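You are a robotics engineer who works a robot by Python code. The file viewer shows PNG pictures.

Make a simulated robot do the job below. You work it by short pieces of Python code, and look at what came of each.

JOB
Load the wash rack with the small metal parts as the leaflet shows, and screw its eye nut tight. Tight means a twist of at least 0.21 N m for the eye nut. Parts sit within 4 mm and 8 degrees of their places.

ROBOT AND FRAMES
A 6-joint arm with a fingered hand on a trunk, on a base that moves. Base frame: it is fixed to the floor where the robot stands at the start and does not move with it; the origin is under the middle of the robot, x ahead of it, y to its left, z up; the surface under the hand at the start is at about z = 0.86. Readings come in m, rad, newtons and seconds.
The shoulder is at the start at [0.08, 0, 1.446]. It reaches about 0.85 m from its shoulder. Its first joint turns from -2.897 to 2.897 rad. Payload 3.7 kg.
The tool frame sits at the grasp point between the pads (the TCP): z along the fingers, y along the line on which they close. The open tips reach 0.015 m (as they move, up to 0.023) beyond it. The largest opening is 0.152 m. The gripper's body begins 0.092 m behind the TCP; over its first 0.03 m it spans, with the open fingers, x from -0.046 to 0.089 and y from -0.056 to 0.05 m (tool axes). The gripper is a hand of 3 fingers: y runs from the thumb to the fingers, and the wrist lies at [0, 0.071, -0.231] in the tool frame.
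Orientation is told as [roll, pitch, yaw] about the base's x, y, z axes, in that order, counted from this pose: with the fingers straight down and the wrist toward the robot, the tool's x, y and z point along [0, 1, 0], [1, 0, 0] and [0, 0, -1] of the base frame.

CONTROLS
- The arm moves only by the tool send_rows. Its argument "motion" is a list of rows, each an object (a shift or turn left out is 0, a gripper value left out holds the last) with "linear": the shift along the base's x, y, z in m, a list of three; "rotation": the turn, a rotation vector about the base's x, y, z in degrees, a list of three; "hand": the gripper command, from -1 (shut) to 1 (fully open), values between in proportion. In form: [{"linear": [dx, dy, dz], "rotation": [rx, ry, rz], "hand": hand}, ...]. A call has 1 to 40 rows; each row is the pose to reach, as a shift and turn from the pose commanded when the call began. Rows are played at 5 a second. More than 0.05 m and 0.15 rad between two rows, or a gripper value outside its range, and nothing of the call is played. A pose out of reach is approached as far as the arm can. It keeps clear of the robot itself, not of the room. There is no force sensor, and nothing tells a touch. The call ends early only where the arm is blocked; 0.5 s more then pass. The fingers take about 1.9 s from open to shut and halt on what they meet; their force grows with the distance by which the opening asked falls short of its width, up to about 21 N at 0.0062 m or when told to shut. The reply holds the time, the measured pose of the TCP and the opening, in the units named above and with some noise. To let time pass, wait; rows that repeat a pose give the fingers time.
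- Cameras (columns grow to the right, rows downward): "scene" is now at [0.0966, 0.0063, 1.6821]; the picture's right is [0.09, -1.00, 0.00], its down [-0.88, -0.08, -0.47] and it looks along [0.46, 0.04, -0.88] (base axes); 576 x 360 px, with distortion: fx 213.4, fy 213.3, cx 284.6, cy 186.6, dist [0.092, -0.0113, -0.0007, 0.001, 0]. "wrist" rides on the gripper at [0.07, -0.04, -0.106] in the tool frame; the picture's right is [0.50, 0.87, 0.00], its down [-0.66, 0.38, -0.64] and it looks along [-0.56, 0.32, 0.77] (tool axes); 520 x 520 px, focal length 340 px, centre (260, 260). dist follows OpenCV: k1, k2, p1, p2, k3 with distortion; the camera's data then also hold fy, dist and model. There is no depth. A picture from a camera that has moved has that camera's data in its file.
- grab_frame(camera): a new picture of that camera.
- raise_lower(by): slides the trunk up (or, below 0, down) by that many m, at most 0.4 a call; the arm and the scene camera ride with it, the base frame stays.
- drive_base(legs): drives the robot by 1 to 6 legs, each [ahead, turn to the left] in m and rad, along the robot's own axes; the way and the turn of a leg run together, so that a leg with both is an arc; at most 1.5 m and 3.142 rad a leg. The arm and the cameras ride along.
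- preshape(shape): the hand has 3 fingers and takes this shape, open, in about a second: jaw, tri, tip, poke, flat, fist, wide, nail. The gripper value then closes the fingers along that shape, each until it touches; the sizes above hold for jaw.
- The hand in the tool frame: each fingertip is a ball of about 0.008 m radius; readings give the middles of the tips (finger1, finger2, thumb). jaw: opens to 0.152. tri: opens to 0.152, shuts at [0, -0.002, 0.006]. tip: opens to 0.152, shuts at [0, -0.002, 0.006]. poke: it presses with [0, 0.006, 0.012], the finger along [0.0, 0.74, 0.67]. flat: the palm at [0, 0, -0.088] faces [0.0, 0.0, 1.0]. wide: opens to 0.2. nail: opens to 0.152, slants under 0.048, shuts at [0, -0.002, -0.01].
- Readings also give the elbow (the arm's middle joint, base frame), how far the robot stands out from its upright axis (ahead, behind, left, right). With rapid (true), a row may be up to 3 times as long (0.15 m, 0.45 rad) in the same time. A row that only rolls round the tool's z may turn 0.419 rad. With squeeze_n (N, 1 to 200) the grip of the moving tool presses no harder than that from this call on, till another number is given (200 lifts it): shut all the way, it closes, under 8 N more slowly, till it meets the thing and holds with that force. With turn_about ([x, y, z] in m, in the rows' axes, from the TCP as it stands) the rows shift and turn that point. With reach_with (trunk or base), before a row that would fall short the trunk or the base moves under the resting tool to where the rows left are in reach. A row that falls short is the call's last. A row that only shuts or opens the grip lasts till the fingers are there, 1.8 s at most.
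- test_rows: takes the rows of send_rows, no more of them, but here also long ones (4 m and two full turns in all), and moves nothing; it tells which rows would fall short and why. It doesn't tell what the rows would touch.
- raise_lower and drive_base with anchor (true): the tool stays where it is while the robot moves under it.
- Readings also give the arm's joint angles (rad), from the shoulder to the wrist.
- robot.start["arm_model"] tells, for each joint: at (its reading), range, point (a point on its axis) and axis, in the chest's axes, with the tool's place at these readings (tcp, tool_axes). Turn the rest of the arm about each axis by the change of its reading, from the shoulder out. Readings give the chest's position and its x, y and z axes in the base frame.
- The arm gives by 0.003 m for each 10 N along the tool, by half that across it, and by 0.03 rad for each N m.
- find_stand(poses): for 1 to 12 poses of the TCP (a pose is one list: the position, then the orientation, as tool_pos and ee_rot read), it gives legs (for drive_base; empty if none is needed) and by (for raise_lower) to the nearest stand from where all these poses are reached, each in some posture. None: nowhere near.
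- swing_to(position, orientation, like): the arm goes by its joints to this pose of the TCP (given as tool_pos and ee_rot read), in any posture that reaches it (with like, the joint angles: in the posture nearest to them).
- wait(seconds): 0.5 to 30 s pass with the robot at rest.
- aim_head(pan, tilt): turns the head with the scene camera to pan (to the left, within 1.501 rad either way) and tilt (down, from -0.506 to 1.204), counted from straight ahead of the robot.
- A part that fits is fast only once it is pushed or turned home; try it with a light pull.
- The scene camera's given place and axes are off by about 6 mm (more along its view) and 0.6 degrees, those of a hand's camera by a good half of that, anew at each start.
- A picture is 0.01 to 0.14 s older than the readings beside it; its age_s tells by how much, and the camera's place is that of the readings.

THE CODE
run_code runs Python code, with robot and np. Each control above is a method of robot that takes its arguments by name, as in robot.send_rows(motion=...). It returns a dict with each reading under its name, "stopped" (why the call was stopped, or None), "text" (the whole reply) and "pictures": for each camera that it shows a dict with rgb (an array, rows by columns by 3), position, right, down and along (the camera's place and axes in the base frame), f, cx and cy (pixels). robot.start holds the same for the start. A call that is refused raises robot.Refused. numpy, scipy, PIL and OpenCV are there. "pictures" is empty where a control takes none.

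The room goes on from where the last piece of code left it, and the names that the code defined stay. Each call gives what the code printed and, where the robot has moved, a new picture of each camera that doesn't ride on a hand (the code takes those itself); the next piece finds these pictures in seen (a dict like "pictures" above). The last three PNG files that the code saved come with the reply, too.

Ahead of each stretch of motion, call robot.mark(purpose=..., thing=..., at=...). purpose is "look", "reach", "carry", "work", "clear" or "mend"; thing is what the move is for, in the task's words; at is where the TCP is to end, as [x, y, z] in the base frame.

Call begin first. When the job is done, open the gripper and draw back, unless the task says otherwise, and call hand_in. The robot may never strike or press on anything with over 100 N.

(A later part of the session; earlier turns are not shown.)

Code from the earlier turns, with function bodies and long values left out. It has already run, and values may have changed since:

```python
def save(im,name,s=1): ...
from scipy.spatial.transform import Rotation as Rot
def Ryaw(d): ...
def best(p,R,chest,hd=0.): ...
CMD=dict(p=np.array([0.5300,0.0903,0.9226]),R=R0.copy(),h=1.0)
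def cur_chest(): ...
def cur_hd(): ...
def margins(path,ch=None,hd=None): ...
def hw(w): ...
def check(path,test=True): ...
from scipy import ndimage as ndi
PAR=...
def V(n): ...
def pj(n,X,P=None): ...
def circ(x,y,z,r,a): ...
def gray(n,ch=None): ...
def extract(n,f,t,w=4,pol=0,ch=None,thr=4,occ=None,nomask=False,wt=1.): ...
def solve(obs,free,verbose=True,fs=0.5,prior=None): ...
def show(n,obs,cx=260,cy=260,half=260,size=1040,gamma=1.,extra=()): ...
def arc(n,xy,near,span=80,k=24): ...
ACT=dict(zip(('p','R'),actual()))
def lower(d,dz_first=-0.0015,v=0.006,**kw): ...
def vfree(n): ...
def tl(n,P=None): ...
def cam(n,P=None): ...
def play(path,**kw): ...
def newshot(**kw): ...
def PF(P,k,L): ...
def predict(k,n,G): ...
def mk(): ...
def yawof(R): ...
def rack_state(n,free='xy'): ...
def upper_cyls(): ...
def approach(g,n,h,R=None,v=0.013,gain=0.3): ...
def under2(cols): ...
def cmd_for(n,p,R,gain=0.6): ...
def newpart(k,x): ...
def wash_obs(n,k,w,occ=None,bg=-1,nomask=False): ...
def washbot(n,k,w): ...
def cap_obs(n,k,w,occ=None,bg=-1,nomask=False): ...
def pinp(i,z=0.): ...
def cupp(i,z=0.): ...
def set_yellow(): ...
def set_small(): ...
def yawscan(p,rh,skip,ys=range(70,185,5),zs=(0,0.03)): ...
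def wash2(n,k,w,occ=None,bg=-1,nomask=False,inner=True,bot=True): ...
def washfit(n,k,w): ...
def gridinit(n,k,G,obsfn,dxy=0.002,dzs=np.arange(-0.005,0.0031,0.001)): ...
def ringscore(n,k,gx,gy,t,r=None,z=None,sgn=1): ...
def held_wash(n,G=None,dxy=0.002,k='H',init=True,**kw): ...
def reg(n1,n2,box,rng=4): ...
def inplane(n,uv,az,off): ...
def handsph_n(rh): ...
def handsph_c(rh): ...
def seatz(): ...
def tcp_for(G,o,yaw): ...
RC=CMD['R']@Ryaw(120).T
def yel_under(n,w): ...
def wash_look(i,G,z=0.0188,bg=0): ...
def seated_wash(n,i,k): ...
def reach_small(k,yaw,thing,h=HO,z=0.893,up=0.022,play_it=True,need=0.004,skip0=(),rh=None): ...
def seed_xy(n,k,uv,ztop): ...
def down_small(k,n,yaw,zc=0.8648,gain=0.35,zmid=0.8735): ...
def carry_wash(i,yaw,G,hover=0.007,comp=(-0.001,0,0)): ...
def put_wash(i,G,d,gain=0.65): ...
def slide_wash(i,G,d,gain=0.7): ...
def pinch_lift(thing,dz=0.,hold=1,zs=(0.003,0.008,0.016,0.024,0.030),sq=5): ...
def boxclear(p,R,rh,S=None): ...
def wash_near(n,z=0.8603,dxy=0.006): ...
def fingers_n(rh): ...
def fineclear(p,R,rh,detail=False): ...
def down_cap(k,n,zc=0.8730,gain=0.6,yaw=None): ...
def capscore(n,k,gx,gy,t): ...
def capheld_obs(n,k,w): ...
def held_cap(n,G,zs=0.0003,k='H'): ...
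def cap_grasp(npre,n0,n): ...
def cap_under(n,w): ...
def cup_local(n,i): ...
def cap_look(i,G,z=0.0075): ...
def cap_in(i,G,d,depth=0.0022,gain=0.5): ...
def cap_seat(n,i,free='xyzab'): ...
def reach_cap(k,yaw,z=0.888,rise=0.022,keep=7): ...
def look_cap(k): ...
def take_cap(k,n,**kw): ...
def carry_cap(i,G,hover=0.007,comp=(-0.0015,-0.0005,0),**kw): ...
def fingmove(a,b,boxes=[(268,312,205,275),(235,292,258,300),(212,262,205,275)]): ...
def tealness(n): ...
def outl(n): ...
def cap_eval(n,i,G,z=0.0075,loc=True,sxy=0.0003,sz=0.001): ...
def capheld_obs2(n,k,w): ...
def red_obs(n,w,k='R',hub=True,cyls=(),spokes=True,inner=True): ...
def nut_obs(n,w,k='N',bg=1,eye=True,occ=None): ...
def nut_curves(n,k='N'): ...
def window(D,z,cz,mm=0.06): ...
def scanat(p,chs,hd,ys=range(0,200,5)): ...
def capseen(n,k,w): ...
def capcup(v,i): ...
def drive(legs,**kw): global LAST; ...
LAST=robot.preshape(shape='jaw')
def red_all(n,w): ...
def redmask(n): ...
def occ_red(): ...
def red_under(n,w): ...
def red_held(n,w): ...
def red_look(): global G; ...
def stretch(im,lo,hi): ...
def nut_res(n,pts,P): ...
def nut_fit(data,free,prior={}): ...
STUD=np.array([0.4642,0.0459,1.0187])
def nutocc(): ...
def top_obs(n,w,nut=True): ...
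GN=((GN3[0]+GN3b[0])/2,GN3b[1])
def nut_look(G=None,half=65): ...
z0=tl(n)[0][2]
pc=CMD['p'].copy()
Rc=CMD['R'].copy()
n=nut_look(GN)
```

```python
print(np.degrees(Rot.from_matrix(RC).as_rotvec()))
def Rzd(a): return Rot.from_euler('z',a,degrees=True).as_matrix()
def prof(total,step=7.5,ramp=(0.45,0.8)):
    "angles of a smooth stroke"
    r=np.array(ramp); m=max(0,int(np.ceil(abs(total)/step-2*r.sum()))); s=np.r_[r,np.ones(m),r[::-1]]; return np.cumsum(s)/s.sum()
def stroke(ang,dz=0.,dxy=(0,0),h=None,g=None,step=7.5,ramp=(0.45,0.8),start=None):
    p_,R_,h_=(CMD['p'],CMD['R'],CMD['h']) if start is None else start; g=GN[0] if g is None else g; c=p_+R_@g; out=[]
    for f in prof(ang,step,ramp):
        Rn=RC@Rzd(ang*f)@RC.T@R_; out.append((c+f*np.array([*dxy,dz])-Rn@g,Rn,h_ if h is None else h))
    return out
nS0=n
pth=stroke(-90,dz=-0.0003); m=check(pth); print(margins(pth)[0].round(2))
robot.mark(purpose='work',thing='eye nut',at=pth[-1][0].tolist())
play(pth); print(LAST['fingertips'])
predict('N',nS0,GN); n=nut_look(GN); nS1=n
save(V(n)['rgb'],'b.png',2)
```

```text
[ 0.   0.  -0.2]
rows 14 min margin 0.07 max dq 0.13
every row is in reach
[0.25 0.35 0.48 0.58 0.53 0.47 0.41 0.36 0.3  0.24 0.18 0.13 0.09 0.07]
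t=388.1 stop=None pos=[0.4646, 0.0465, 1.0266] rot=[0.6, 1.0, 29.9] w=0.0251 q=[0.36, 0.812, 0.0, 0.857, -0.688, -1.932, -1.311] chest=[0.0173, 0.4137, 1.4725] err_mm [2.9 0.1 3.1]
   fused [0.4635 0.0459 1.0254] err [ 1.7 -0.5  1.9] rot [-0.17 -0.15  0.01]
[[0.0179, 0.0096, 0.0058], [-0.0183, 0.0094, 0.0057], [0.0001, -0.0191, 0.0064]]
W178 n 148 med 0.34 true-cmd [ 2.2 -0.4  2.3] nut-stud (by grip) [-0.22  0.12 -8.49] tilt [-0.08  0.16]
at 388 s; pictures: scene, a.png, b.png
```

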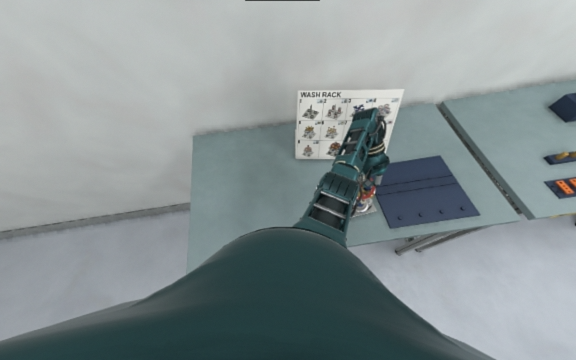

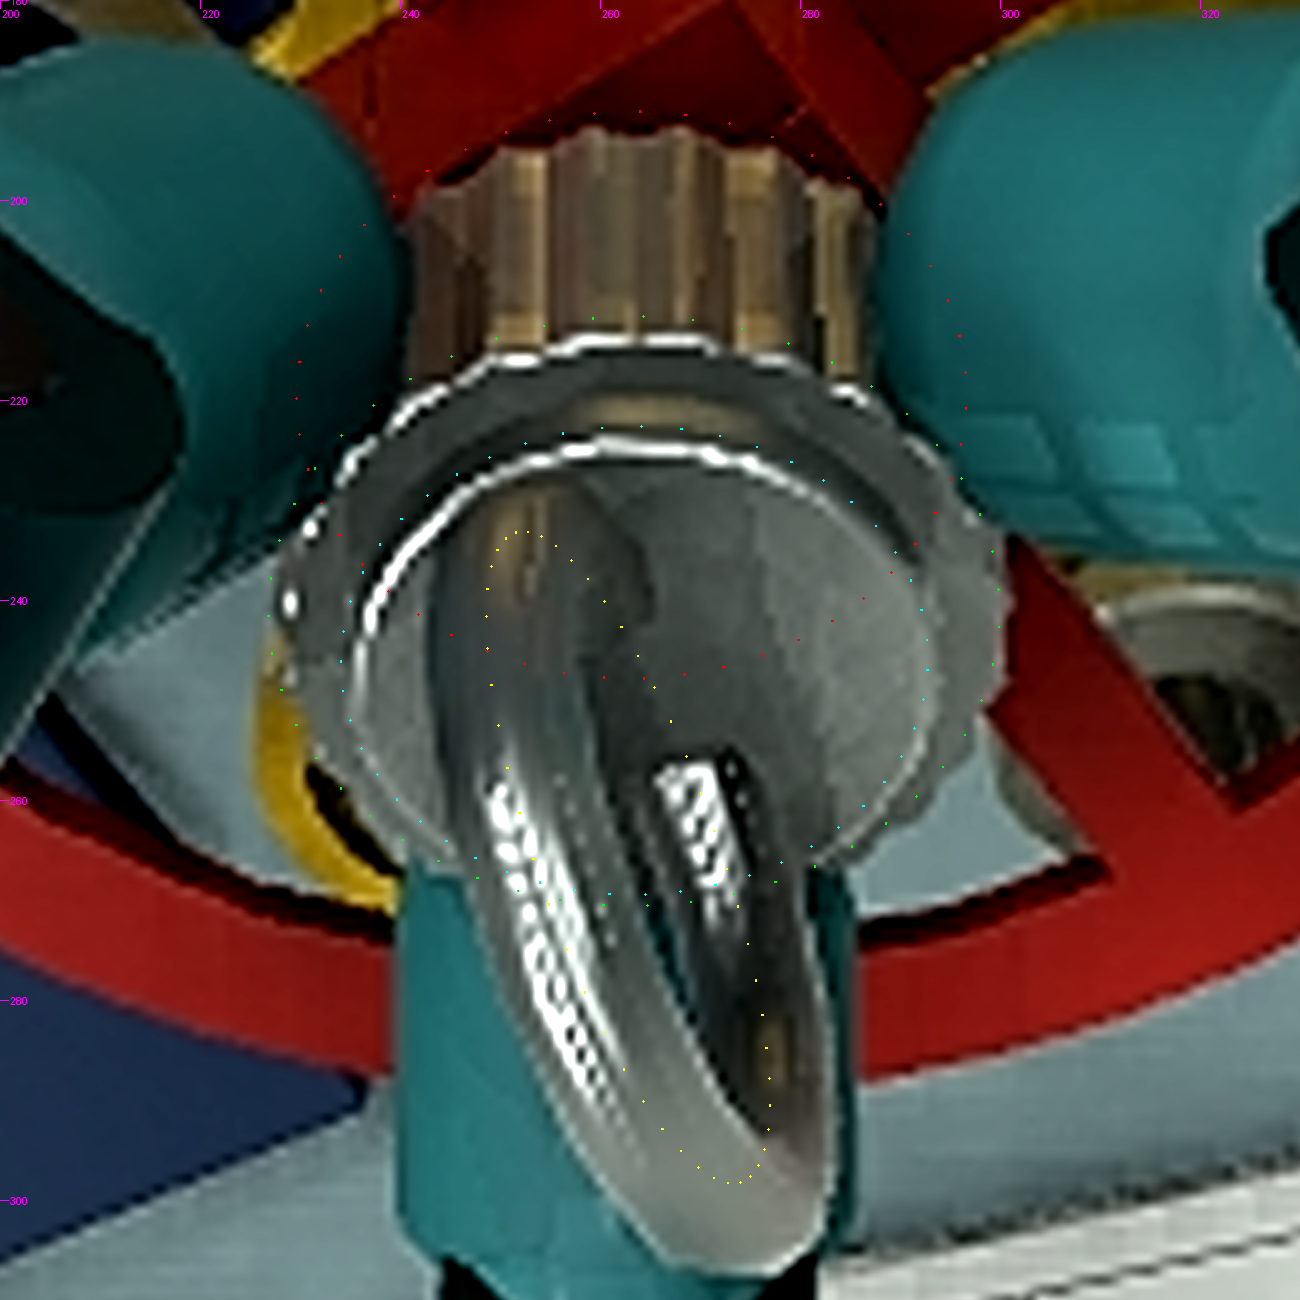

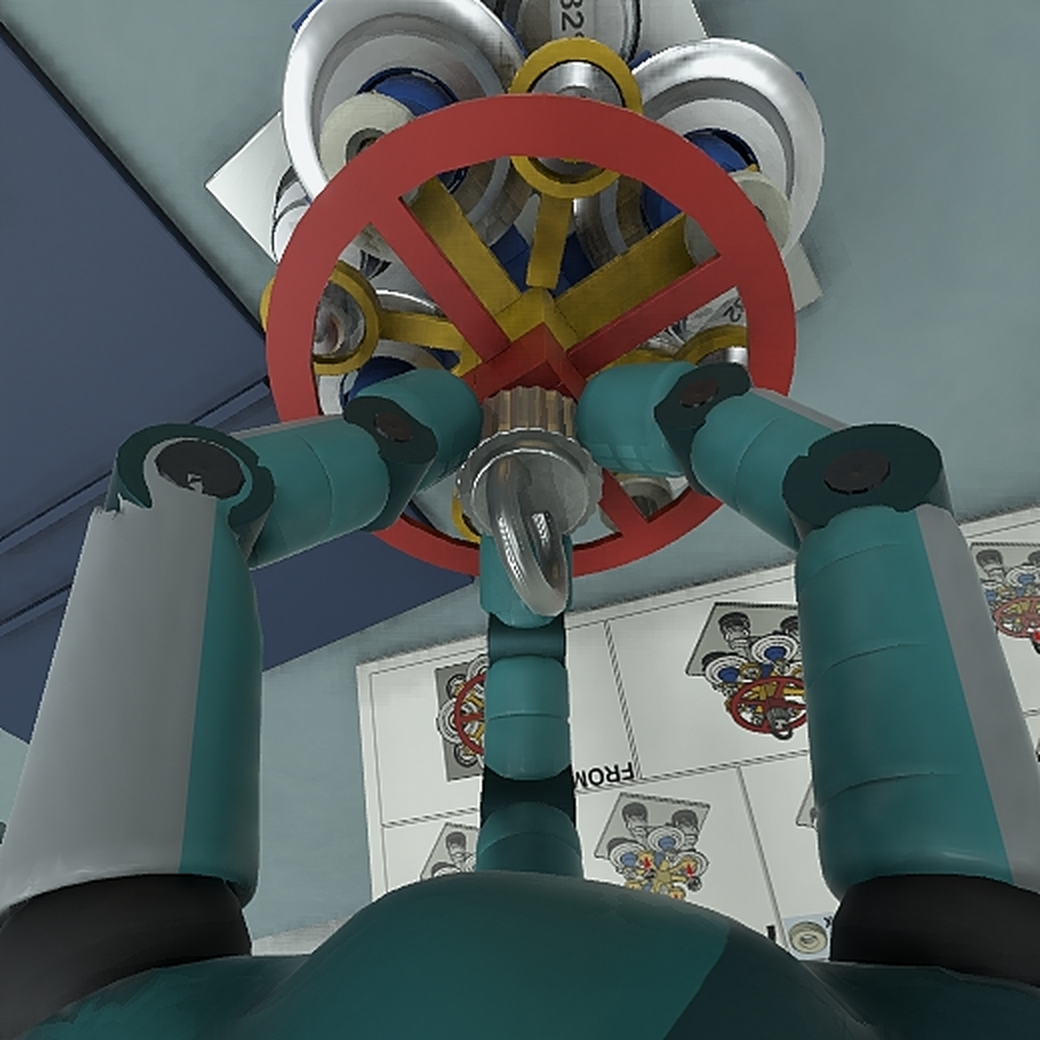

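```python
def Rtilt(y,th,ph=0.): return Ryaw(y)@Rot.from_euler('xy',[th,ph],degrees=True).as_matrix()
for th in (-12,-9,-6,-3,0,3,6):
  for ph in (-5,0,5):
    ys=list(range(-250,150,5)); res=[best(np.array([PAR['rx'],PAR['ry'],1.026]),Rtilt(y,th,ph),cur_chest(),cur_hd()) for y in ys]
    dn=Rtilt(0,th,ph).T@np.array([0,0,-1.])
    ok_=[y for y,q in zip(ys,res) if q[1]>0.04 and q[0][6]<0]
    print(th,ph,dn.round(2),''.join(('#' if q[0][6]<0 else '+') if q[1]>0.04 else '.' for q in res),'min',round(min(q[1] for y,q in zip(ys,res) if -120<y<20),2))
```

```text
-12 -5 [ 0.09 -0.21  0.97] ####....++++++++++++++++++++...........................#####################.... min -0.23
-12 0 [ 0.   -0.21  0.98] ####....++++++++++++++++++++............................####################.... min -0.23
-12 5 [-0.09 -0.21  0.97] ####....+++++++++++++++++++++..........................#####################.... min -0.23
-9 -5 [ 0.09 -0.16  0.98] ####....+++++++++++++++++++++..........................#####################.... min -0.22
-9 0 [ 0.   -0.16  0.99] ####....++++++++++++++++++++............................####################.... min -0.22
-9 5 [-0.09 -0.16  0.98] ####....++++++++++++++++++++...........................#####################.... min -0.22
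-6 -5 [ 0.09 -0.1   0.99] ####....+++++++++++++++++++++...........................####################.... min -0.19
-6 0 [ 0.   -0.1   0.99] ####....++++++++++++++++++++............................####################.... min -0.18
-6 5 [-0.09 -0.1   0.99] ####....++++++++++++++++++++...........................#####################.... min -0.19
-3 -5 [ 0.09 -0.05  0.99] ####....++++++++++++++++++++++..........................####################.... min -9
-3 0 [ 0.   -0.05  1.  ] ####....++++++++++++++++++++............................####################.... min -0.1
-3 5 [-0.09 -0.05  0.99] ####....++++++++++++++++++++..........................######################.... min -9
0 -5 [0.09 0.   1.  ] ####....+++++++++++++++++++++++.........................####################.... min -9
0 0 [0. 0. 1.] ####....++++++++++++++++++++...........................#####################.... min -9
0 5 [-0.09  0.    1.  ] ####....++++++++++++++++++++.........................#######################.... min -9
3 -5 [0.09 0.05 0.99] ####....+++++++++++++++++++++...........................####################.... min -9
3 0 [0.   0.05 1.  ] ####....+++++++++++++++++++++..........................#####################.... min -9
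3 5 [-0.09  0.05  0.99] ####....++++++++++++++++++++...........................#####################.... min -9
6 -5 [0.09 0.1  0.99] ####....++++++++++++++++++++............................####################.... min -9
6 0 [0.   0.1  0.99] ####....++++++++++++++++++++++........................######################.... min -9
6 5 [-0.09  0.1   0.99] ####....++++++++++++++++++++............................####################.... min -9
at 388 s; pictures: none, as the robot has not moved
```

```python
def ridge(n,f,t,w=3):
    t=np.asarray(t,float); uv=pj(n,f(PAR,t)); T_=pj(n,f(PAR,t+1e-4))-uv; T_/=np.linalg.norm(T_,axis=1,keepdims=True); N=np.c_[-T_[:,1],T_[:,0]]
    s=np.arange(-w,w+.01,0.1); g=gray(n,None); pr=0
    for k in(-2,-1,0,1,2):
        q=uv[:,None]+s[None,:,None]*N[:,None]+k*T_[:,None]; pr=pr+ndi.map_coordinates(g,[q[...,1],q[...,0]],order=1,mode='nearest')/5
    pr=ndi.gaussian_filter1d(pr,6,axis=1); i=pr.argmax(1); ok=(i>2)&(i<len(s)-3)&(pr.max(1)-pr.min(1)>20)
    return dict(n=n,f=f,t=t[ok],e=(uv+s[i][:,None]*N)[ok],N=N[ok],wt=1.)
def nutz(n,z0=None,yaw=None,verbose=True):
    if z0 is not None: PAR['Nz']=z0
    if yaw is not None: PAR['Nt']=np.radians(yaw)
    PAR.update(Nx=STUD[0],Ny=STUD[1],Na=0.,Nb=0.); out=[]
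    for w in(4,2):
        O=top_obs(n,w); r=solve(O,vfree(n),verbose=False)
    az=lambda sp,m: arc(n,STUD[:2],1,sp,m)-PAR['Nt']
    for w in(3,2):
        Ob=[extract(n,lambda P,t:PF(P,'N',circ(0,0,0.,P['Nr']-0.0003,t)),az(35,30),w,1,ch=(1,-1.2,0),thr=2,nomask=True)]
        solve(Ob,['Nz'],verbose=False,fs=1.)
    zb=PAR['Nz']
    for w in(3,2.5):
        Ot=[ridge(n,lambda P,t:PF(P,'N',circ(0,0,P['Nh2'],P['Nr2']-0.0001,t)),az(40,24),w)]
        solve(Ot,['Nz'],verbose=False,fs=.7)
    zt=PAR['Nz']; PAR['Nz']=(zb+zt)/2
    if verbose: print(n,'hand yaw',round(yawof(tl(n)[1]),1),'tcp',tl(n)[0].round(4),'loc med',np.median(np.abs(r)).round(2),'| nut bottom z by foot',round(zb,5),len(Ob[0]['t']),'by boss',round(zt,5),len(Ot[0]['t']),'| gap mm',round((PAR['Nz']-PAR['Rz']-PAR['Rhh'])*1e3,2))
    return O+Ob+Ot
for k in ['W175','W176',nS0]:
    predict('N',k,GN); O=nutz(k)
ya=np.degrees(PAR['Nt']); print(ya)
im0=show(nS0,O,265,235,75,750)
predict('N',nS1,GN); O=nutz(nS1)
save(np.hstack([im0,show(nS1,O,265,235,75,750)]),'a.png')
```

```text
W175 hand yaw 119.7 tcp [0.4644 0.0463 1.0323] loc med 0.26 | nut bottom z by foot 1.01754 30 by boss 1.01806 22 | gap mm 11.28
W176 hand yaw 119.7 tcp [0.4641 0.046  1.0288] loc med 0.29 | nut bottom z by foot 1.01324 30 by boss 1.01364 22 | gap mm 6.92
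W177 hand yaw 119.7 tcp [0.4644 0.046  1.0265] loc med 0.28 | nut bottom z by foot 1.0119 30 by boss 1.01212 23 | gap mm 5.49
84.37952025820694
W178 hand yaw 29.8 tcp [0.4639 0.0459 1.0258] loc med 0.35 | nut bottom z by foot 1.0107 30 by boss 1.01121 24 | gap mm 4.44
at 388 s; pictures: a.png
```

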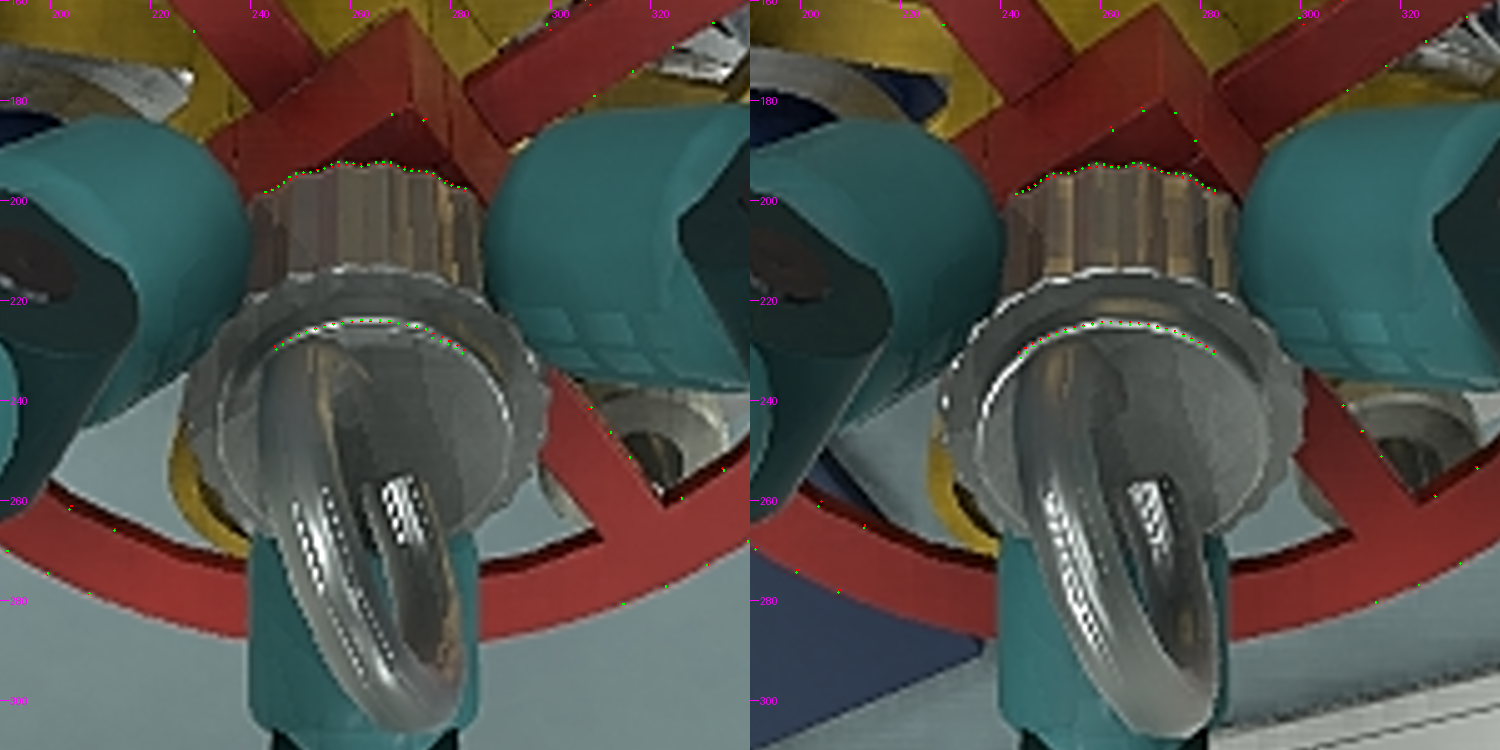

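```python
HO=hw(0.044); PS=np.array([0.4621,0.0463,1.0245])
def roll(y0,y1,h,step,ramp,p=None): return [(PS if p is None else p,RC@Ryaw(y0+(y1-y0)*f),h) for f in prof(y1-y0,step,ramp)]
y_now=yawof(RC.T@CMD['R']); print(y_now, CMD['p'])
pth=[(CMD['p'],CMD['R'],HO)]+roll(y_now,123,HO,14,(0.4,0.8))
print(len(pth),[round(yawof(q[1]),1) for q in pth]); print(margins(pth)[0].round(2))
robot.mark(purpose='work',thing='eye nut',at=PS.tolist())
play(pth); print(LAST['fingertips'])
n=newshot(); O=nutz(n,1.011,84.4-90); nS2=n
save(show(n,O,265,235,100,1000,extra=nut_curves(n)[3:]),'a.png')
```

```text
30.007358669667642 [0.4617 0.0464 1.0235]
10 [np.float64(29.8), np.float64(34.8), np.float64(44.9), np.float64(57.5), np.float64(70.0), np.float64(82.6), np.float64(95.2), np.float64(107.7), np.float64(117.8), np.float64(122.8)]
[0.07 0.1  0.17 0.27 0.37 0.47 0.56 0.41 0.22 0.13]
t=391.4 stop=None pos=[0.4639, 0.0454, 1.0251] rot=[0.1, -0.1, 122.8] w=0.0435 q=[0.454, 0.464, 0.0, 1.513, -0.187, -1.306, -2.873] chest=[0.018, 0.4129, 1.4734] err_mm [ 1.8 -0.9  0.6]
   fused [0.4634 0.0452 1.0249] err [ 1.3 -1.1  0.4] rot [ 0.14  0.12 -0.02]
[[0.0259, 0.015, 0.0062], [-0.0263, 0.0147, 0.006], [-0.0005, -0.0304, 0.0061]]
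W179 hand yaw 122.8 tcp [0.4643 0.0462 1.025 ] loc med 0.28 | nut bottom z by foot 1.01156 30 by boss 1.01189 24 | gap mm 5.2
at 391 s; pictures: scene, a.png
```

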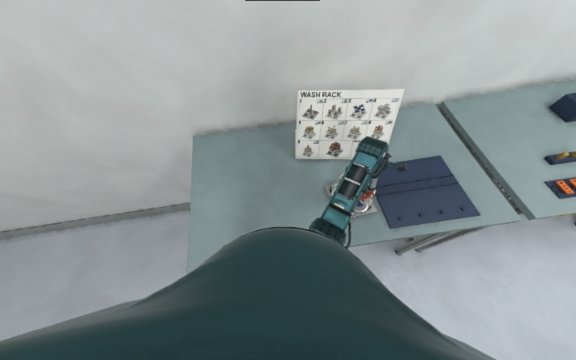

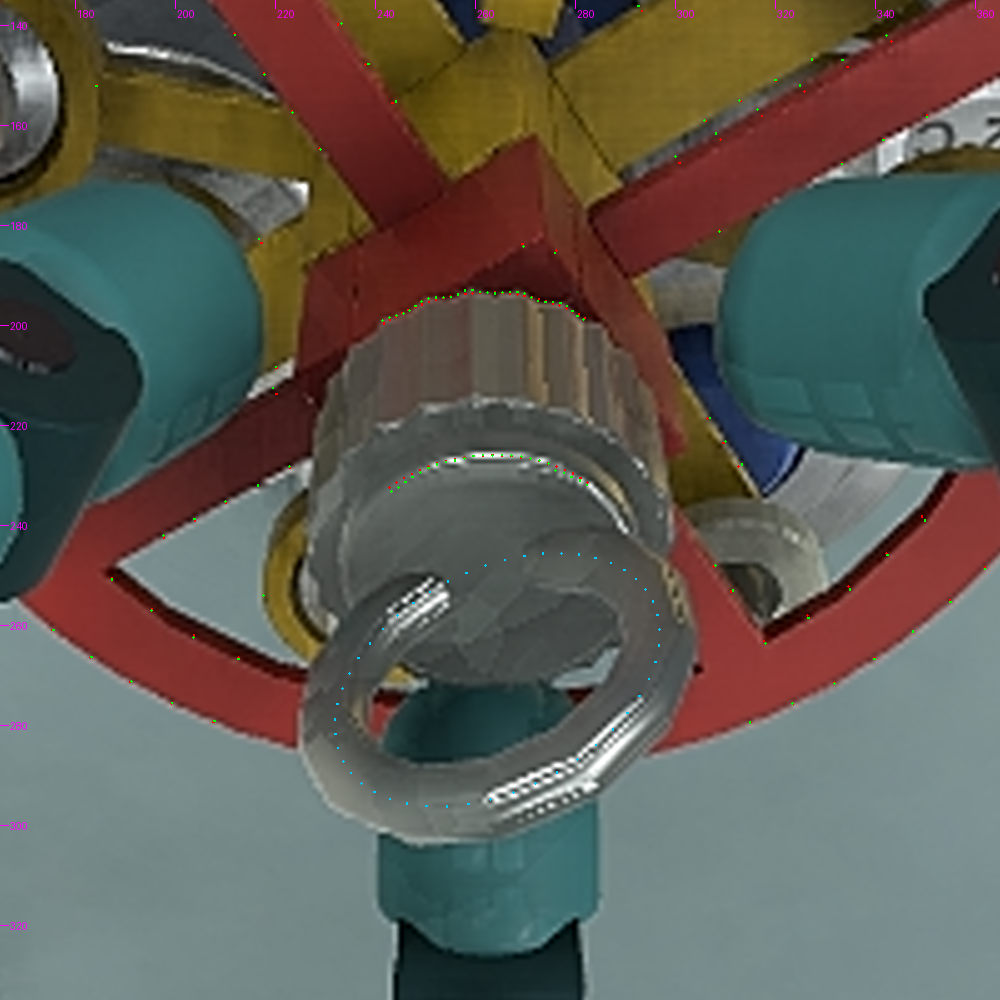

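```python
EYE=[84.4-90]; LOG=[]
def eye_yaw(n,y0,span=25):
    "eye's heading from its outline against the picture's edges"
    g=ndi.gaussian_filter(V(n)['rgb'].astype(float),(0.8,0.8,0)); gy,gx=np.gradient(g,axis=(0,1)); o_=cam(n)[0]; t=np.radians(np.linspace(-35,215,70)); sc=[]; ys=np.arange(y0-span,y0+span+.1,1.)
    for y in ys:
        P=dict(PAR,Nt=np.radians(y)); f=lambda t:PF(P,'N',np.c_[P['NE']*np.cos(t),0*t,P['NEz']+P['NE']*np.sin(t)]); X=f(t); uv=pj(n,X); T_=pj(n,f(t+1e-4))-uv; T_/=np.linalg.norm(T_,axis=1,keepdims=True); N=np.c_[-T_[:,1],T_[:,0]]
        rp=PAR['Ne']*340/np.linalg.norm(X-o_,axis=1); s=0
        for sg in(1,-1):
            q=uv+sg*rp[:,None]*N; e=np.array([ndi.map_coordinates(gx[...,c],[q[:,1],q[:,0]],order=1)*N[:,0]+ndi.map_coordinates(gy[...,c],[q[:,1],q[:,0]],order=1)*N[:,1] for c in range(3)])
            s+=np.minimum(np.linalg.norm(e,axis=0),14).mean()
        sc.append(s)
    return ys[np.argmax(sc)],max(sc)/np.median(sc)
print(eye_yaw(nS2,EYE[0]))
def cycle(y0=123,y1=27,dz=-0.0004,sq=8,back=True):
    p1=PS+[0,0,dz]
    pth=[(CMD['p'],CMD['R'],-1.0)]+[(PS+(p1-PS)*f,RC@Ryaw(y0+(y1-y0)*f),-1.0) for f in prof(y1-y0,7.8,(0.45,0.8))]
    if back: pth+=[(p1,pth[-1][1],HO)]+roll(y1,y0,HO,14,(0.4,0.8))
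    robot.mark(purpose='work',thing='eye nut',at=PS.tolist())
    r=play(pth,squeeze_n=sq); EYE[0]+=y1-y0
    n=newshot(); z_=PAR['Nz']; O=nutz(n,z_-0.0003,EYE[0]); ye,q=eye_yaw(n,EYE[0]+10,35); print('eye',round(ye,1),'expected',round(EYE[0],1),'q',round(q,2))
    PAR['Nt']=np.radians(ye); LOG.append((n,EYE[0],ye,PAR['Nz'])); EYE[0]=ye
    save(show(n,O,265,190,170,1000,extra=nut_curves(n)[3:]),'a.png'); return n,r
n,r=cycle()
```

```text
(np.float64(-6.599999999999994), np.float64(1.4303703031678805))
t=398.4 stop=None pos=[0.4639, 0.0449, 1.0248] rot=[0.1, -0.1, 123.0] w=0.0425 q=[0.456, 0.468, 0.0, 1.51, -0.182, -1.307, -2.882] chest=[0.0177, 0.4131, 1.4734] err_mm [ 1.8 -1.4  0.3]
   fused [0.4633 0.0449 1.0253] err [ 1.2 -1.4  0.8] rot [0.13 0.14 0.28]
W180 hand yaw 123.1 tcp [0.4641 0.0454 1.0256] loc med 0.29 | nut bottom z by foot 1.01124 30 by boss 1.01162 20 | gap mm 4.91
eye -102.6 expected -101.6 q 1.6
at 398 s; pictures: scene, a.png
```

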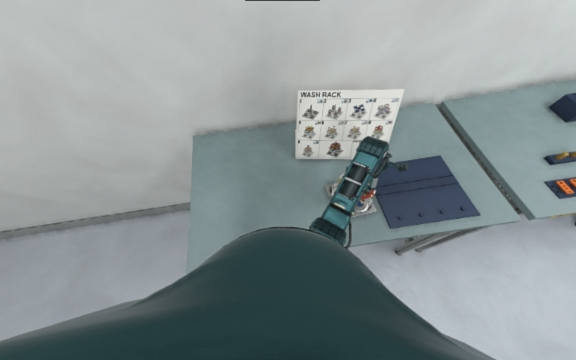

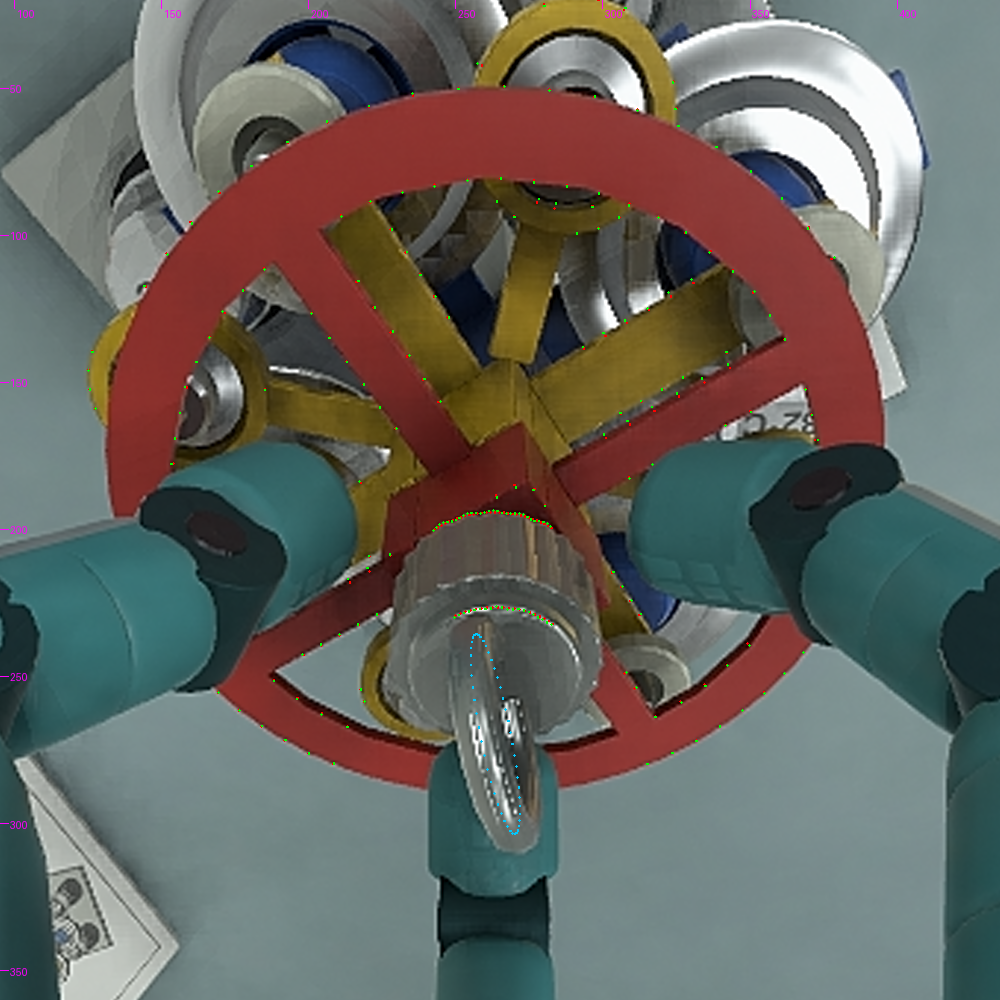

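```python
def run(k,gapmin=0.0016):
    for i in range(k):
        n,r=cycle(); nm,ex,ye,z=LOG[-1]
        corr=np.array([PAR[v] for v in vfree(n)])
        if r['stopped'] or abs(ye-ex)>5 or np.abs(corr[:3]).max()>0.002 or z-PAR['Rz']-PAR['Rhh']<gapmin: print('STOP',corr); break
    return n
n=run(4)
```

```text
t=405.6 stop=None pos=[0.4637, 0.0454, 1.0251] rot=[-0.1, -0.1, 122.9] w=0.0424 q=[0.456, 0.466, 0.0, 1.51, -0.182, -1.304, -2.876] chest=[0.0177, 0.413, 1.4734] err_mm [ 1.6 -0.9  0.6]
   fused [0.4634 0.0451 1.0248] err [ 1.3 -1.2  0.3] rot [ 0.19 -0.    0.11]
W181 hand yaw 122.9 tcp [0.4641 0.0458 1.0247] loc med 0.3 | nut bottom z by foot 1.01097 30 by boss 1.01127 21 | gap mm 4.6
eye -198.6 expected -198.6 q 1.54
t=412.6 stop=None pos=[0.4645, 0.0446, 1.0244] rot=[-0.1, -0.1, 122.9] w=0.0455 q=[0.456, 0.469, 0.0, 1.508, -0.182, -1.306, -2.878] chest=[0.0177, 0.413, 1.4734] err_mm [ 2.4 -1.7 -0.1]
   fused [0.4637 0.0447 1.0252] err [ 1.6 -1.6  0.7] rot [0.21 0.07 0.16]
W182 hand yaw 123.0 tcp [0.4643 0.045  1.0253] loc med 0.27 | nut bottom z by foot 1.01059 30 by boss 1.01095 20 | gap mm 4.25
eye -289.6 expected -294.6 q 1.29
t=419.6 stop=None pos=[0.4643, 0.0446, 1.0234] rot=[0.2, -0.1, 122.9] w=0.0443 q=[0.454, 0.466, 0.0, 1.508, -0.187, -1.302, -2.878] chest=[0.0179, 0.4129, 1.4734] err_mm [ 2.2 -1.7 -1.1]
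   fused [0.4639 0.045  1.0243] err [ 1.8 -1.3 -0.2] rot [0.   0.21 0.17]
W183 hand yaw 123.0 tcp [0.4643 0.0455 1.0242] loc med 0.28 | nut bottom z by foot 1.0103 30 by boss 1.01065 24 | gap mm 3.96
eye -382.6 expected -385.6 q 1.51
t=426.5 stop=None pos=[0.4639, 0.0456, 1.0241] rot=[0.0, -0.2, 123.2] w=0.0436 q=[0.456, 0.468, 0.0, 1.51, -0.18, -1.306, -2.882] chest=[0.0178, 0.4131, 1.4734] err_mm [ 1.8 -0.7 -0.4]
   fused [0.4635 0.045  1.0249] err [ 1.4 -1.3  0.4] rot [0.21 0.08 0.37]
W184 hand yaw 123.2 tcp [0.4642 0.0458 1.025 ] loc med 0.25 | nut bottom z by foot 1.01001 30 by boss 1.0103 20 | gap mm 3.64
eye -467.6 expected -478.6 q 1.23
STOP [ 0.0007  0.0007  0.0002  0.0002 -0.0003 -0.0001]
at 427 s; pictures: scene, a.png
```

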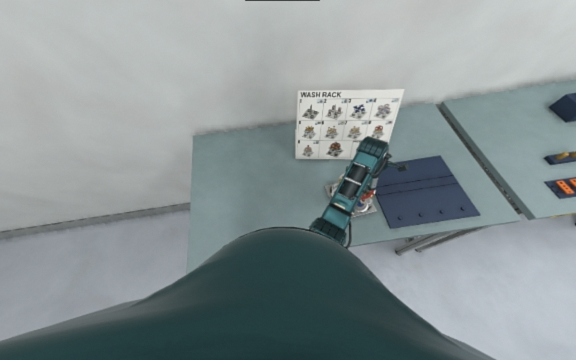

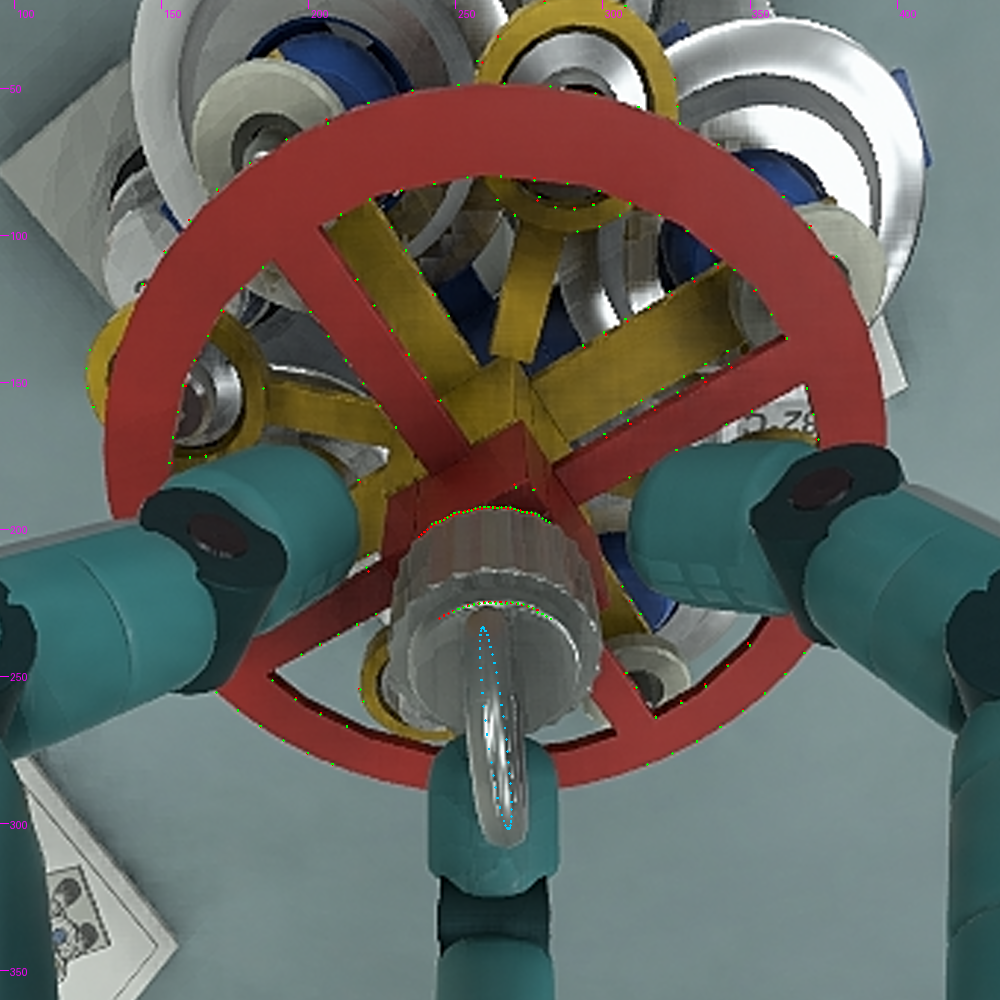

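```python
EYE[0]=-474.
def run(k,gapmin=0.0016):
    for i in range(k):
        zprev=PAR['Nz']; n,r=cycle(); nm,ex,ye,z=LOG[-1]
        corr=np.array([PAR[v] for v in vfree(n)])
        if abs(ye-ex)>6: EYE[0]=ex+3
        if r['stopped'] or zprev-z<0.0002 or np.abs(corr[:3]).max()>0.002 or np.abs(corr[3:]).max()>0.003 or z-PAR['Rz']-PAR['Rhh']<gapmin: print('STOP',corr); break
    return n
n=run(6)
```

```text
t=433.6 stop=None pos=[0.4646, 0.0449, 1.0247] rot=[0.1, 0.0, 122.8] w=0.0421 q=[0.456, 0.464, 0.0, 1.511, -0.185, -1.302, -2.878] chest=[0.0177, 0.4131, 1.4734] err_mm [ 2.5 -1.4  0.2]
   fused [0.4632 0.0454 1.0249] err [ 1.1 -0.9  0.4] rot [0.03 0.05 0.07]
W185 hand yaw 122.9 tcp [0.4634 0.0457 1.0243] loc med 0.31 | nut bottom z by foot 1.00977 30 by boss 1.01004 22 | gap mm 3.39
eye -563.0 expected -570.0 q 1.52
t=440.8 stop=None pos=[0.4638, 0.0439, 1.0249] rot=[-0.1, 0.0, 122.8] w=0.0424 q=[0.454, 0.466, 0.0, 1.513, -0.185, -1.304, -2.876] chest=[0.0179, 0.413, 1.4734] err_mm [ 1.7 -2.4  0.4]
   fused [0.4634 0.0445 1.025 ] err [ 1.3 -1.8  0.5] rot [ 0.02 -0.04  0.06]
W186 hand yaw 122.9 tcp [0.4639 0.0455 1.0252] loc med 0.25 | nut bottom z by foot 1.00924 30 by boss 1.00946 19 | gap mm 2.83
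eye -649.0 expected -663.0 q 1.43
t=448.0 stop=None pos=[0.4623, 0.0452, 1.0242] rot=[0.0, 0.0, 122.8] w=0.0454 q=[0.456, 0.463, 0.0, 1.517, -0.183, -1.304, -2.876] chest=[0.0179, 0.4131, 1.4734] err_mm [ 0.2 -1.1 -0.3]
   fused [0.4625 0.0453 1.0244] err [ 0.4 -1.  -0.1] rot [ 0.07 -0.07  0.03]
W187 hand yaw 122.8 tcp [0.4631 0.0457 1.0248] loc med 0.3 | nut bottom z by foot 1.00895 30 by boss 1.00932 24 | gap mm 2.61
eye -742.0 expected -756.0 q 1.57
t=454.8 stop=None pos=[0.4631, 0.0452, 1.0243] rot=[-0.1, -0.2, 123.0] w=0.0444 q=[0.456, 0.468, 0.0, 1.511, -0.183, -1.306, -2.878] chest=[0.0177, 0.413, 1.4734] err_mm [ 1.  -1.1 -0.2]
   fused [0.4634 0.0449 1.0252] err [ 1.3 -1.4  0.7] rot [0.18 0.04 0.16]
W188 hand yaw 122.9 tcp [0.4639 0.0455 1.0253] loc med 0.26 | nut bottom z by foot 1.00868 30 by boss 1.00893 19 | gap mm 2.29
eye -831.0 expected -849.0 q 1.31
t=462.2 stop=None pos=[0.4641, 0.0436, 1.0242] rot=[-0.2, -0.1, 123.0] w=0.0444 q=[0.457, 0.468, 0.0, 1.508, -0.18, -1.302, -2.878] chest=[0.0179, 0.4131, 1.4734] err_mm [ 2.  -2.7 -0.3]
   fused [0.4643 0.0436 1.0246] err [ 2.2 -2.7  0.1] rot [ 0.21 -0.09  0.16]
W189 hand yaw 122.9 tcp [0.4641 0.0445 1.0247] loc med 0.29 | nut bottom z by foot 1.00832 30 by boss 1.00854 23 | gap mm 1.91
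eye -922.0 expected -942.0 q 1.53
t=469.0 stop=None pos=[0.4644, 0.044, 1.0241] rot=[0.1, -0.3, 123.1] w=0.0442 q=[0.456, 0.469, 0.0, 1.503, -0.183, -1.304, -2.878] chest=[0.0177, 0.413, 1.4734] err_mm [ 2.3 -2.3 -0.4]
   fused [0.4635 0.0446 1.0246] err [ 1.4 -1.7  0.1] rot [0.25 0.25 0.2 ]
W190 hand yaw 123.0 tcp [0.4643 0.0451 1.0246] loc med 0.31 | nut bottom z by foot 1.00814 30 by boss 1.00845 21 | gap mm 1.78
eye -1012.0 expected -1035.0 q 1.4
STOP [ 0.0008  0.0005  0.      0.     -0.0004 -0.0001]
at 469 s; pictures: scene, a.png
```

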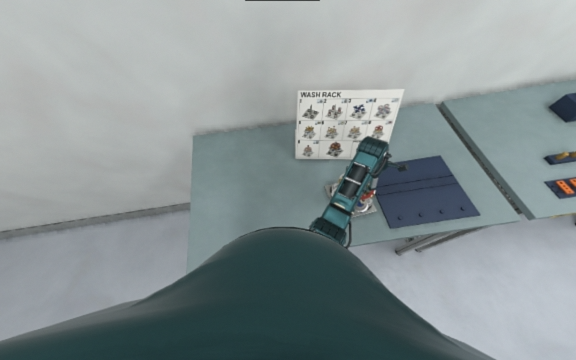

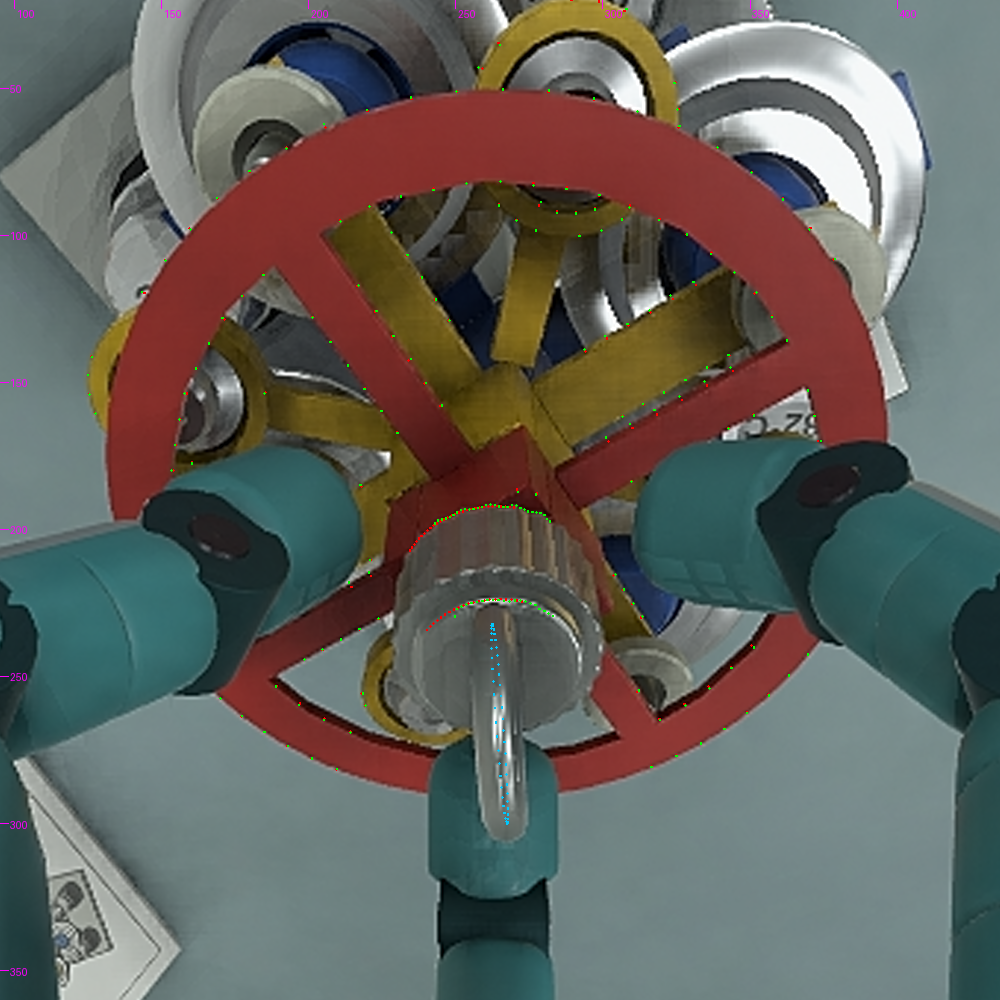

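```python
EYE[0]=-1014.
for i in range(2):
    prev=EYE[0]; n,r=cycle(); corr=np.array([PAR[v] for v in vfree(n)]); print('turned',EYE[0]-prev,'corr',(corr*1e3).round(1))
    if r['stopped'] or abs(EYE[0]-prev+91)>8 or np.abs(corr[3:]).max()>0.003: print('STOP'); break
```

```text
t=476.3 stop=None pos=[0.4636, 0.0443, 1.0246] rot=[-0.1, -0.2, 123.1] w=0.0442 q=[0.456, 0.468, 0.0, 1.51, -0.183, -1.306, -2.88] chest=[0.0178, 0.413, 1.4734] err_mm [ 1.5 -2.   0.1]
   fused [0.4631 0.0447 1.0249] err [ 1.  -1.6  0.4] rot [0.16 0.08 0.28]
W191 hand yaw 123.1 tcp [0.4638 0.0452 1.025 ] loc med 0.3 | nut bottom z by foot 1.00776 30 by boss 1.00804 20 | gap mm 1.38
eye -1102.0 expected -1110.0 q 1.51
turned -88.0 corr [ 0.7  0.5  0.1  0.2 -0.3 -0.4]
t=483.4 stop=None pos=[0.4634, 0.0439, 1.0241] rot=[-0.1, -0.3, 123.1] w=0.0445 q=[0.457, 0.468, 0.0, 1.506, -0.182, -1.306, -2.88] chest=[0.0179, 0.413, 1.4734] err_mm [ 1.3 -2.4 -0.4]
   fused [0.4631 0.0435 1.0241] err [ 1.  -2.8 -0.4] rot [0.28 0.15 0.22]
W192 hand yaw 123.0 tcp [0.4637 0.0449 1.0245] loc med 0.31 | nut bottom z by foot 1.00732 30 by boss 1.00761 19 | gap mm 0.95
eye -1194.0 expected -1198.0 q 1.47
turned -92.0 corr [ 0.6  1.4  0.4  0.3 -0.3 -0.1]
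at 483 s; pictures: scene, a.png
```

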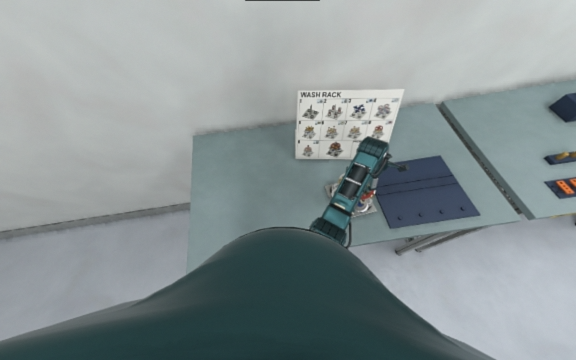

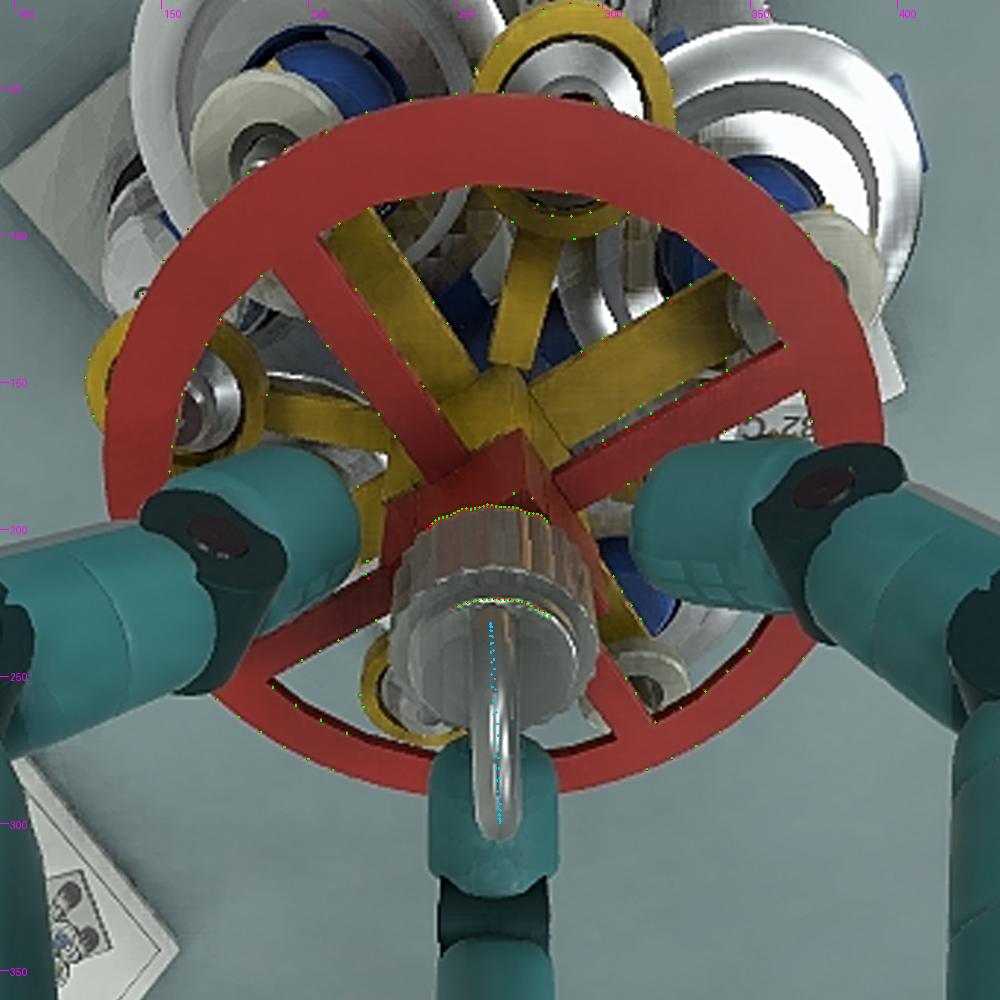

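```python
def state(n,expect,span=20):
    PAR['Nt']=np.radians(expect)
    for w in (5,3,2):
        O=top_obs(n,w); r=solve(O,vfree(n)+['Rt','Yt'],verbose=False)
    yw=[round(np.degrees(PAR[k]-PAR['ra']+np.pi/4)%90-45,2) for k in('Rt','Yt')]
    O=nutz(n,None,expect); ye,q=eye_yaw(n,expect+span/2,span); PAR['Nt']=np.radians(ye)
    dy=yawof(tl(n)[1])-yawof(V(n)['cmd']['R'])
    print('   eye',round(ye,1),'expected',round(expect,1),'q',round(q,2),'| wheel,yellow yaw',yw,'| hand yaw true-cmd',round(dy,2),'corr',(np.array([PAR[v] for v in vfree(n)])*1e3).round(1))
    save(show(n,O,265,190,190,1000,extra=nut_curves(n)[3:]),'a.png'); return ye,yw
def part(y0,y1,close=False,sq=8,p=None):
    p=PS if p is None else p
    pth=([(CMD['p'],CMD['R'],-1.0)] if close else [])+[(p,RC@Ryaw(y0+(y1-y0)*f),-1.0) for f in prof(y1-y0,7.8,(0.6,))]
    robot.mark(purpose='work',thing='eye nut',at=p.tolist()); r=play(pth,squeeze_n=sq)
    n=newshot(); ex=EYE[0]+y1-y0; ye,yw=state(n,ex); EYE[0]=ye; return n,ye-ex,yw
def back(y0,y1=123):
    robot.mark(purpose='work',thing='eye nut',at=PS.tolist()); play([(CMD['p'],CMD['R'],HO)]+roll(y0,y1,HO,14,(0.4,0.8)))
    n=newshot(); ye,yw=state(n,EYE[0]-3); EYE[0]=ye; return n
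ye,yw0=state(n,-1194)
def thirds():
    for i,(a_,b_) in enumerate([(123,91),(91,59),(59,27)]):
        n,sl_,yw=part(a_,b_,close=(i==0))
        if sl_>(11 if i==0 else 7) or abs(yw[0]-yw0[0])>0.8 or abs(yw[1]-yw0[1])>0.8: print('SEATING?'); return n,False
    return n,True
n,ok=thirds()
```

```text
W192 hand yaw 123.0 tcp [0.4637 0.0449 1.0245] loc med 0.29 | nut bottom z by foot 1.00731 30 by boss 1.0076 19 | gap mm 0.94
   eye -1194.0 expected -1194 q 1.37 | wheel,yellow yaw [np.float64(-0.04), np.float64(0.2)] | hand yaw true-cmd 0.22 corr [ 0.6  1.4  0.4  0.3 -0.3 -0. ]
t=486.0 stop=None pos=[0.4637, 0.0449, 1.0239] rot=[-0.2, 0.0, 90.9] w=0.0277 q=[0.382, 0.527, 0.0, 1.401, -0.532, -1.466, -2.302] chest=[0.0177, 0.4126, 1.4728] err_mm [ 1.6 -1.4 -0.6]
   fused [0.4635 0.0454 1.0243] err [ 1.4 -0.9 -0.2] rot [ 0.05 -0.27  0.14]
W193 hand yaw 90.9 tcp [0.4637 0.046  1.0244] loc med 0.29 | nut bottom z by foot 1.00715 30 by boss 1.00742 24 | gap mm 0.76
   eye -1223.0 expected -1226.0 q 1.22 | wheel,yellow yaw [np.float64(0.14), np.float64(-0.0)] | hand yaw true-cmd 0.14 corr [ 0.2  0.6  0.1  0.1 -0.2  0. ]
t=487.4 stop=None pos=[0.4638, 0.0451, 1.0239] rot=[0.2, -0.3, 58.8] w=0.0277 q=[0.354, 0.654, 0.0, 1.168, -0.7, -1.719, -1.791] chest=[0.0172, 0.4138, 1.4731] err_mm [ 1.7 -1.2 -0.6]
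   fused [0.4635 0.0454 1.0243] err [ 1.4 -0.9 -0.2] rot [ 0.35 -0.04  0.06]
W194 hand yaw 58.9 tcp [0.4638 0.046  1.0244] loc med 0.28 | nut bottom z by foot 1.00679 30 by boss 1.0071 24 | gap mm 0.42
   eye -1228.0 expected -1255.0 q 1.21 | wheel,yellow yaw [np.float64(0.3), np.float64(0.05)] | hand yaw true-cmd 0.06 corr [ 0.3  0.7  0.2  0.2 -0.2  0. ]
SEATING?
at 487 s; pictures: scene, a.png
```

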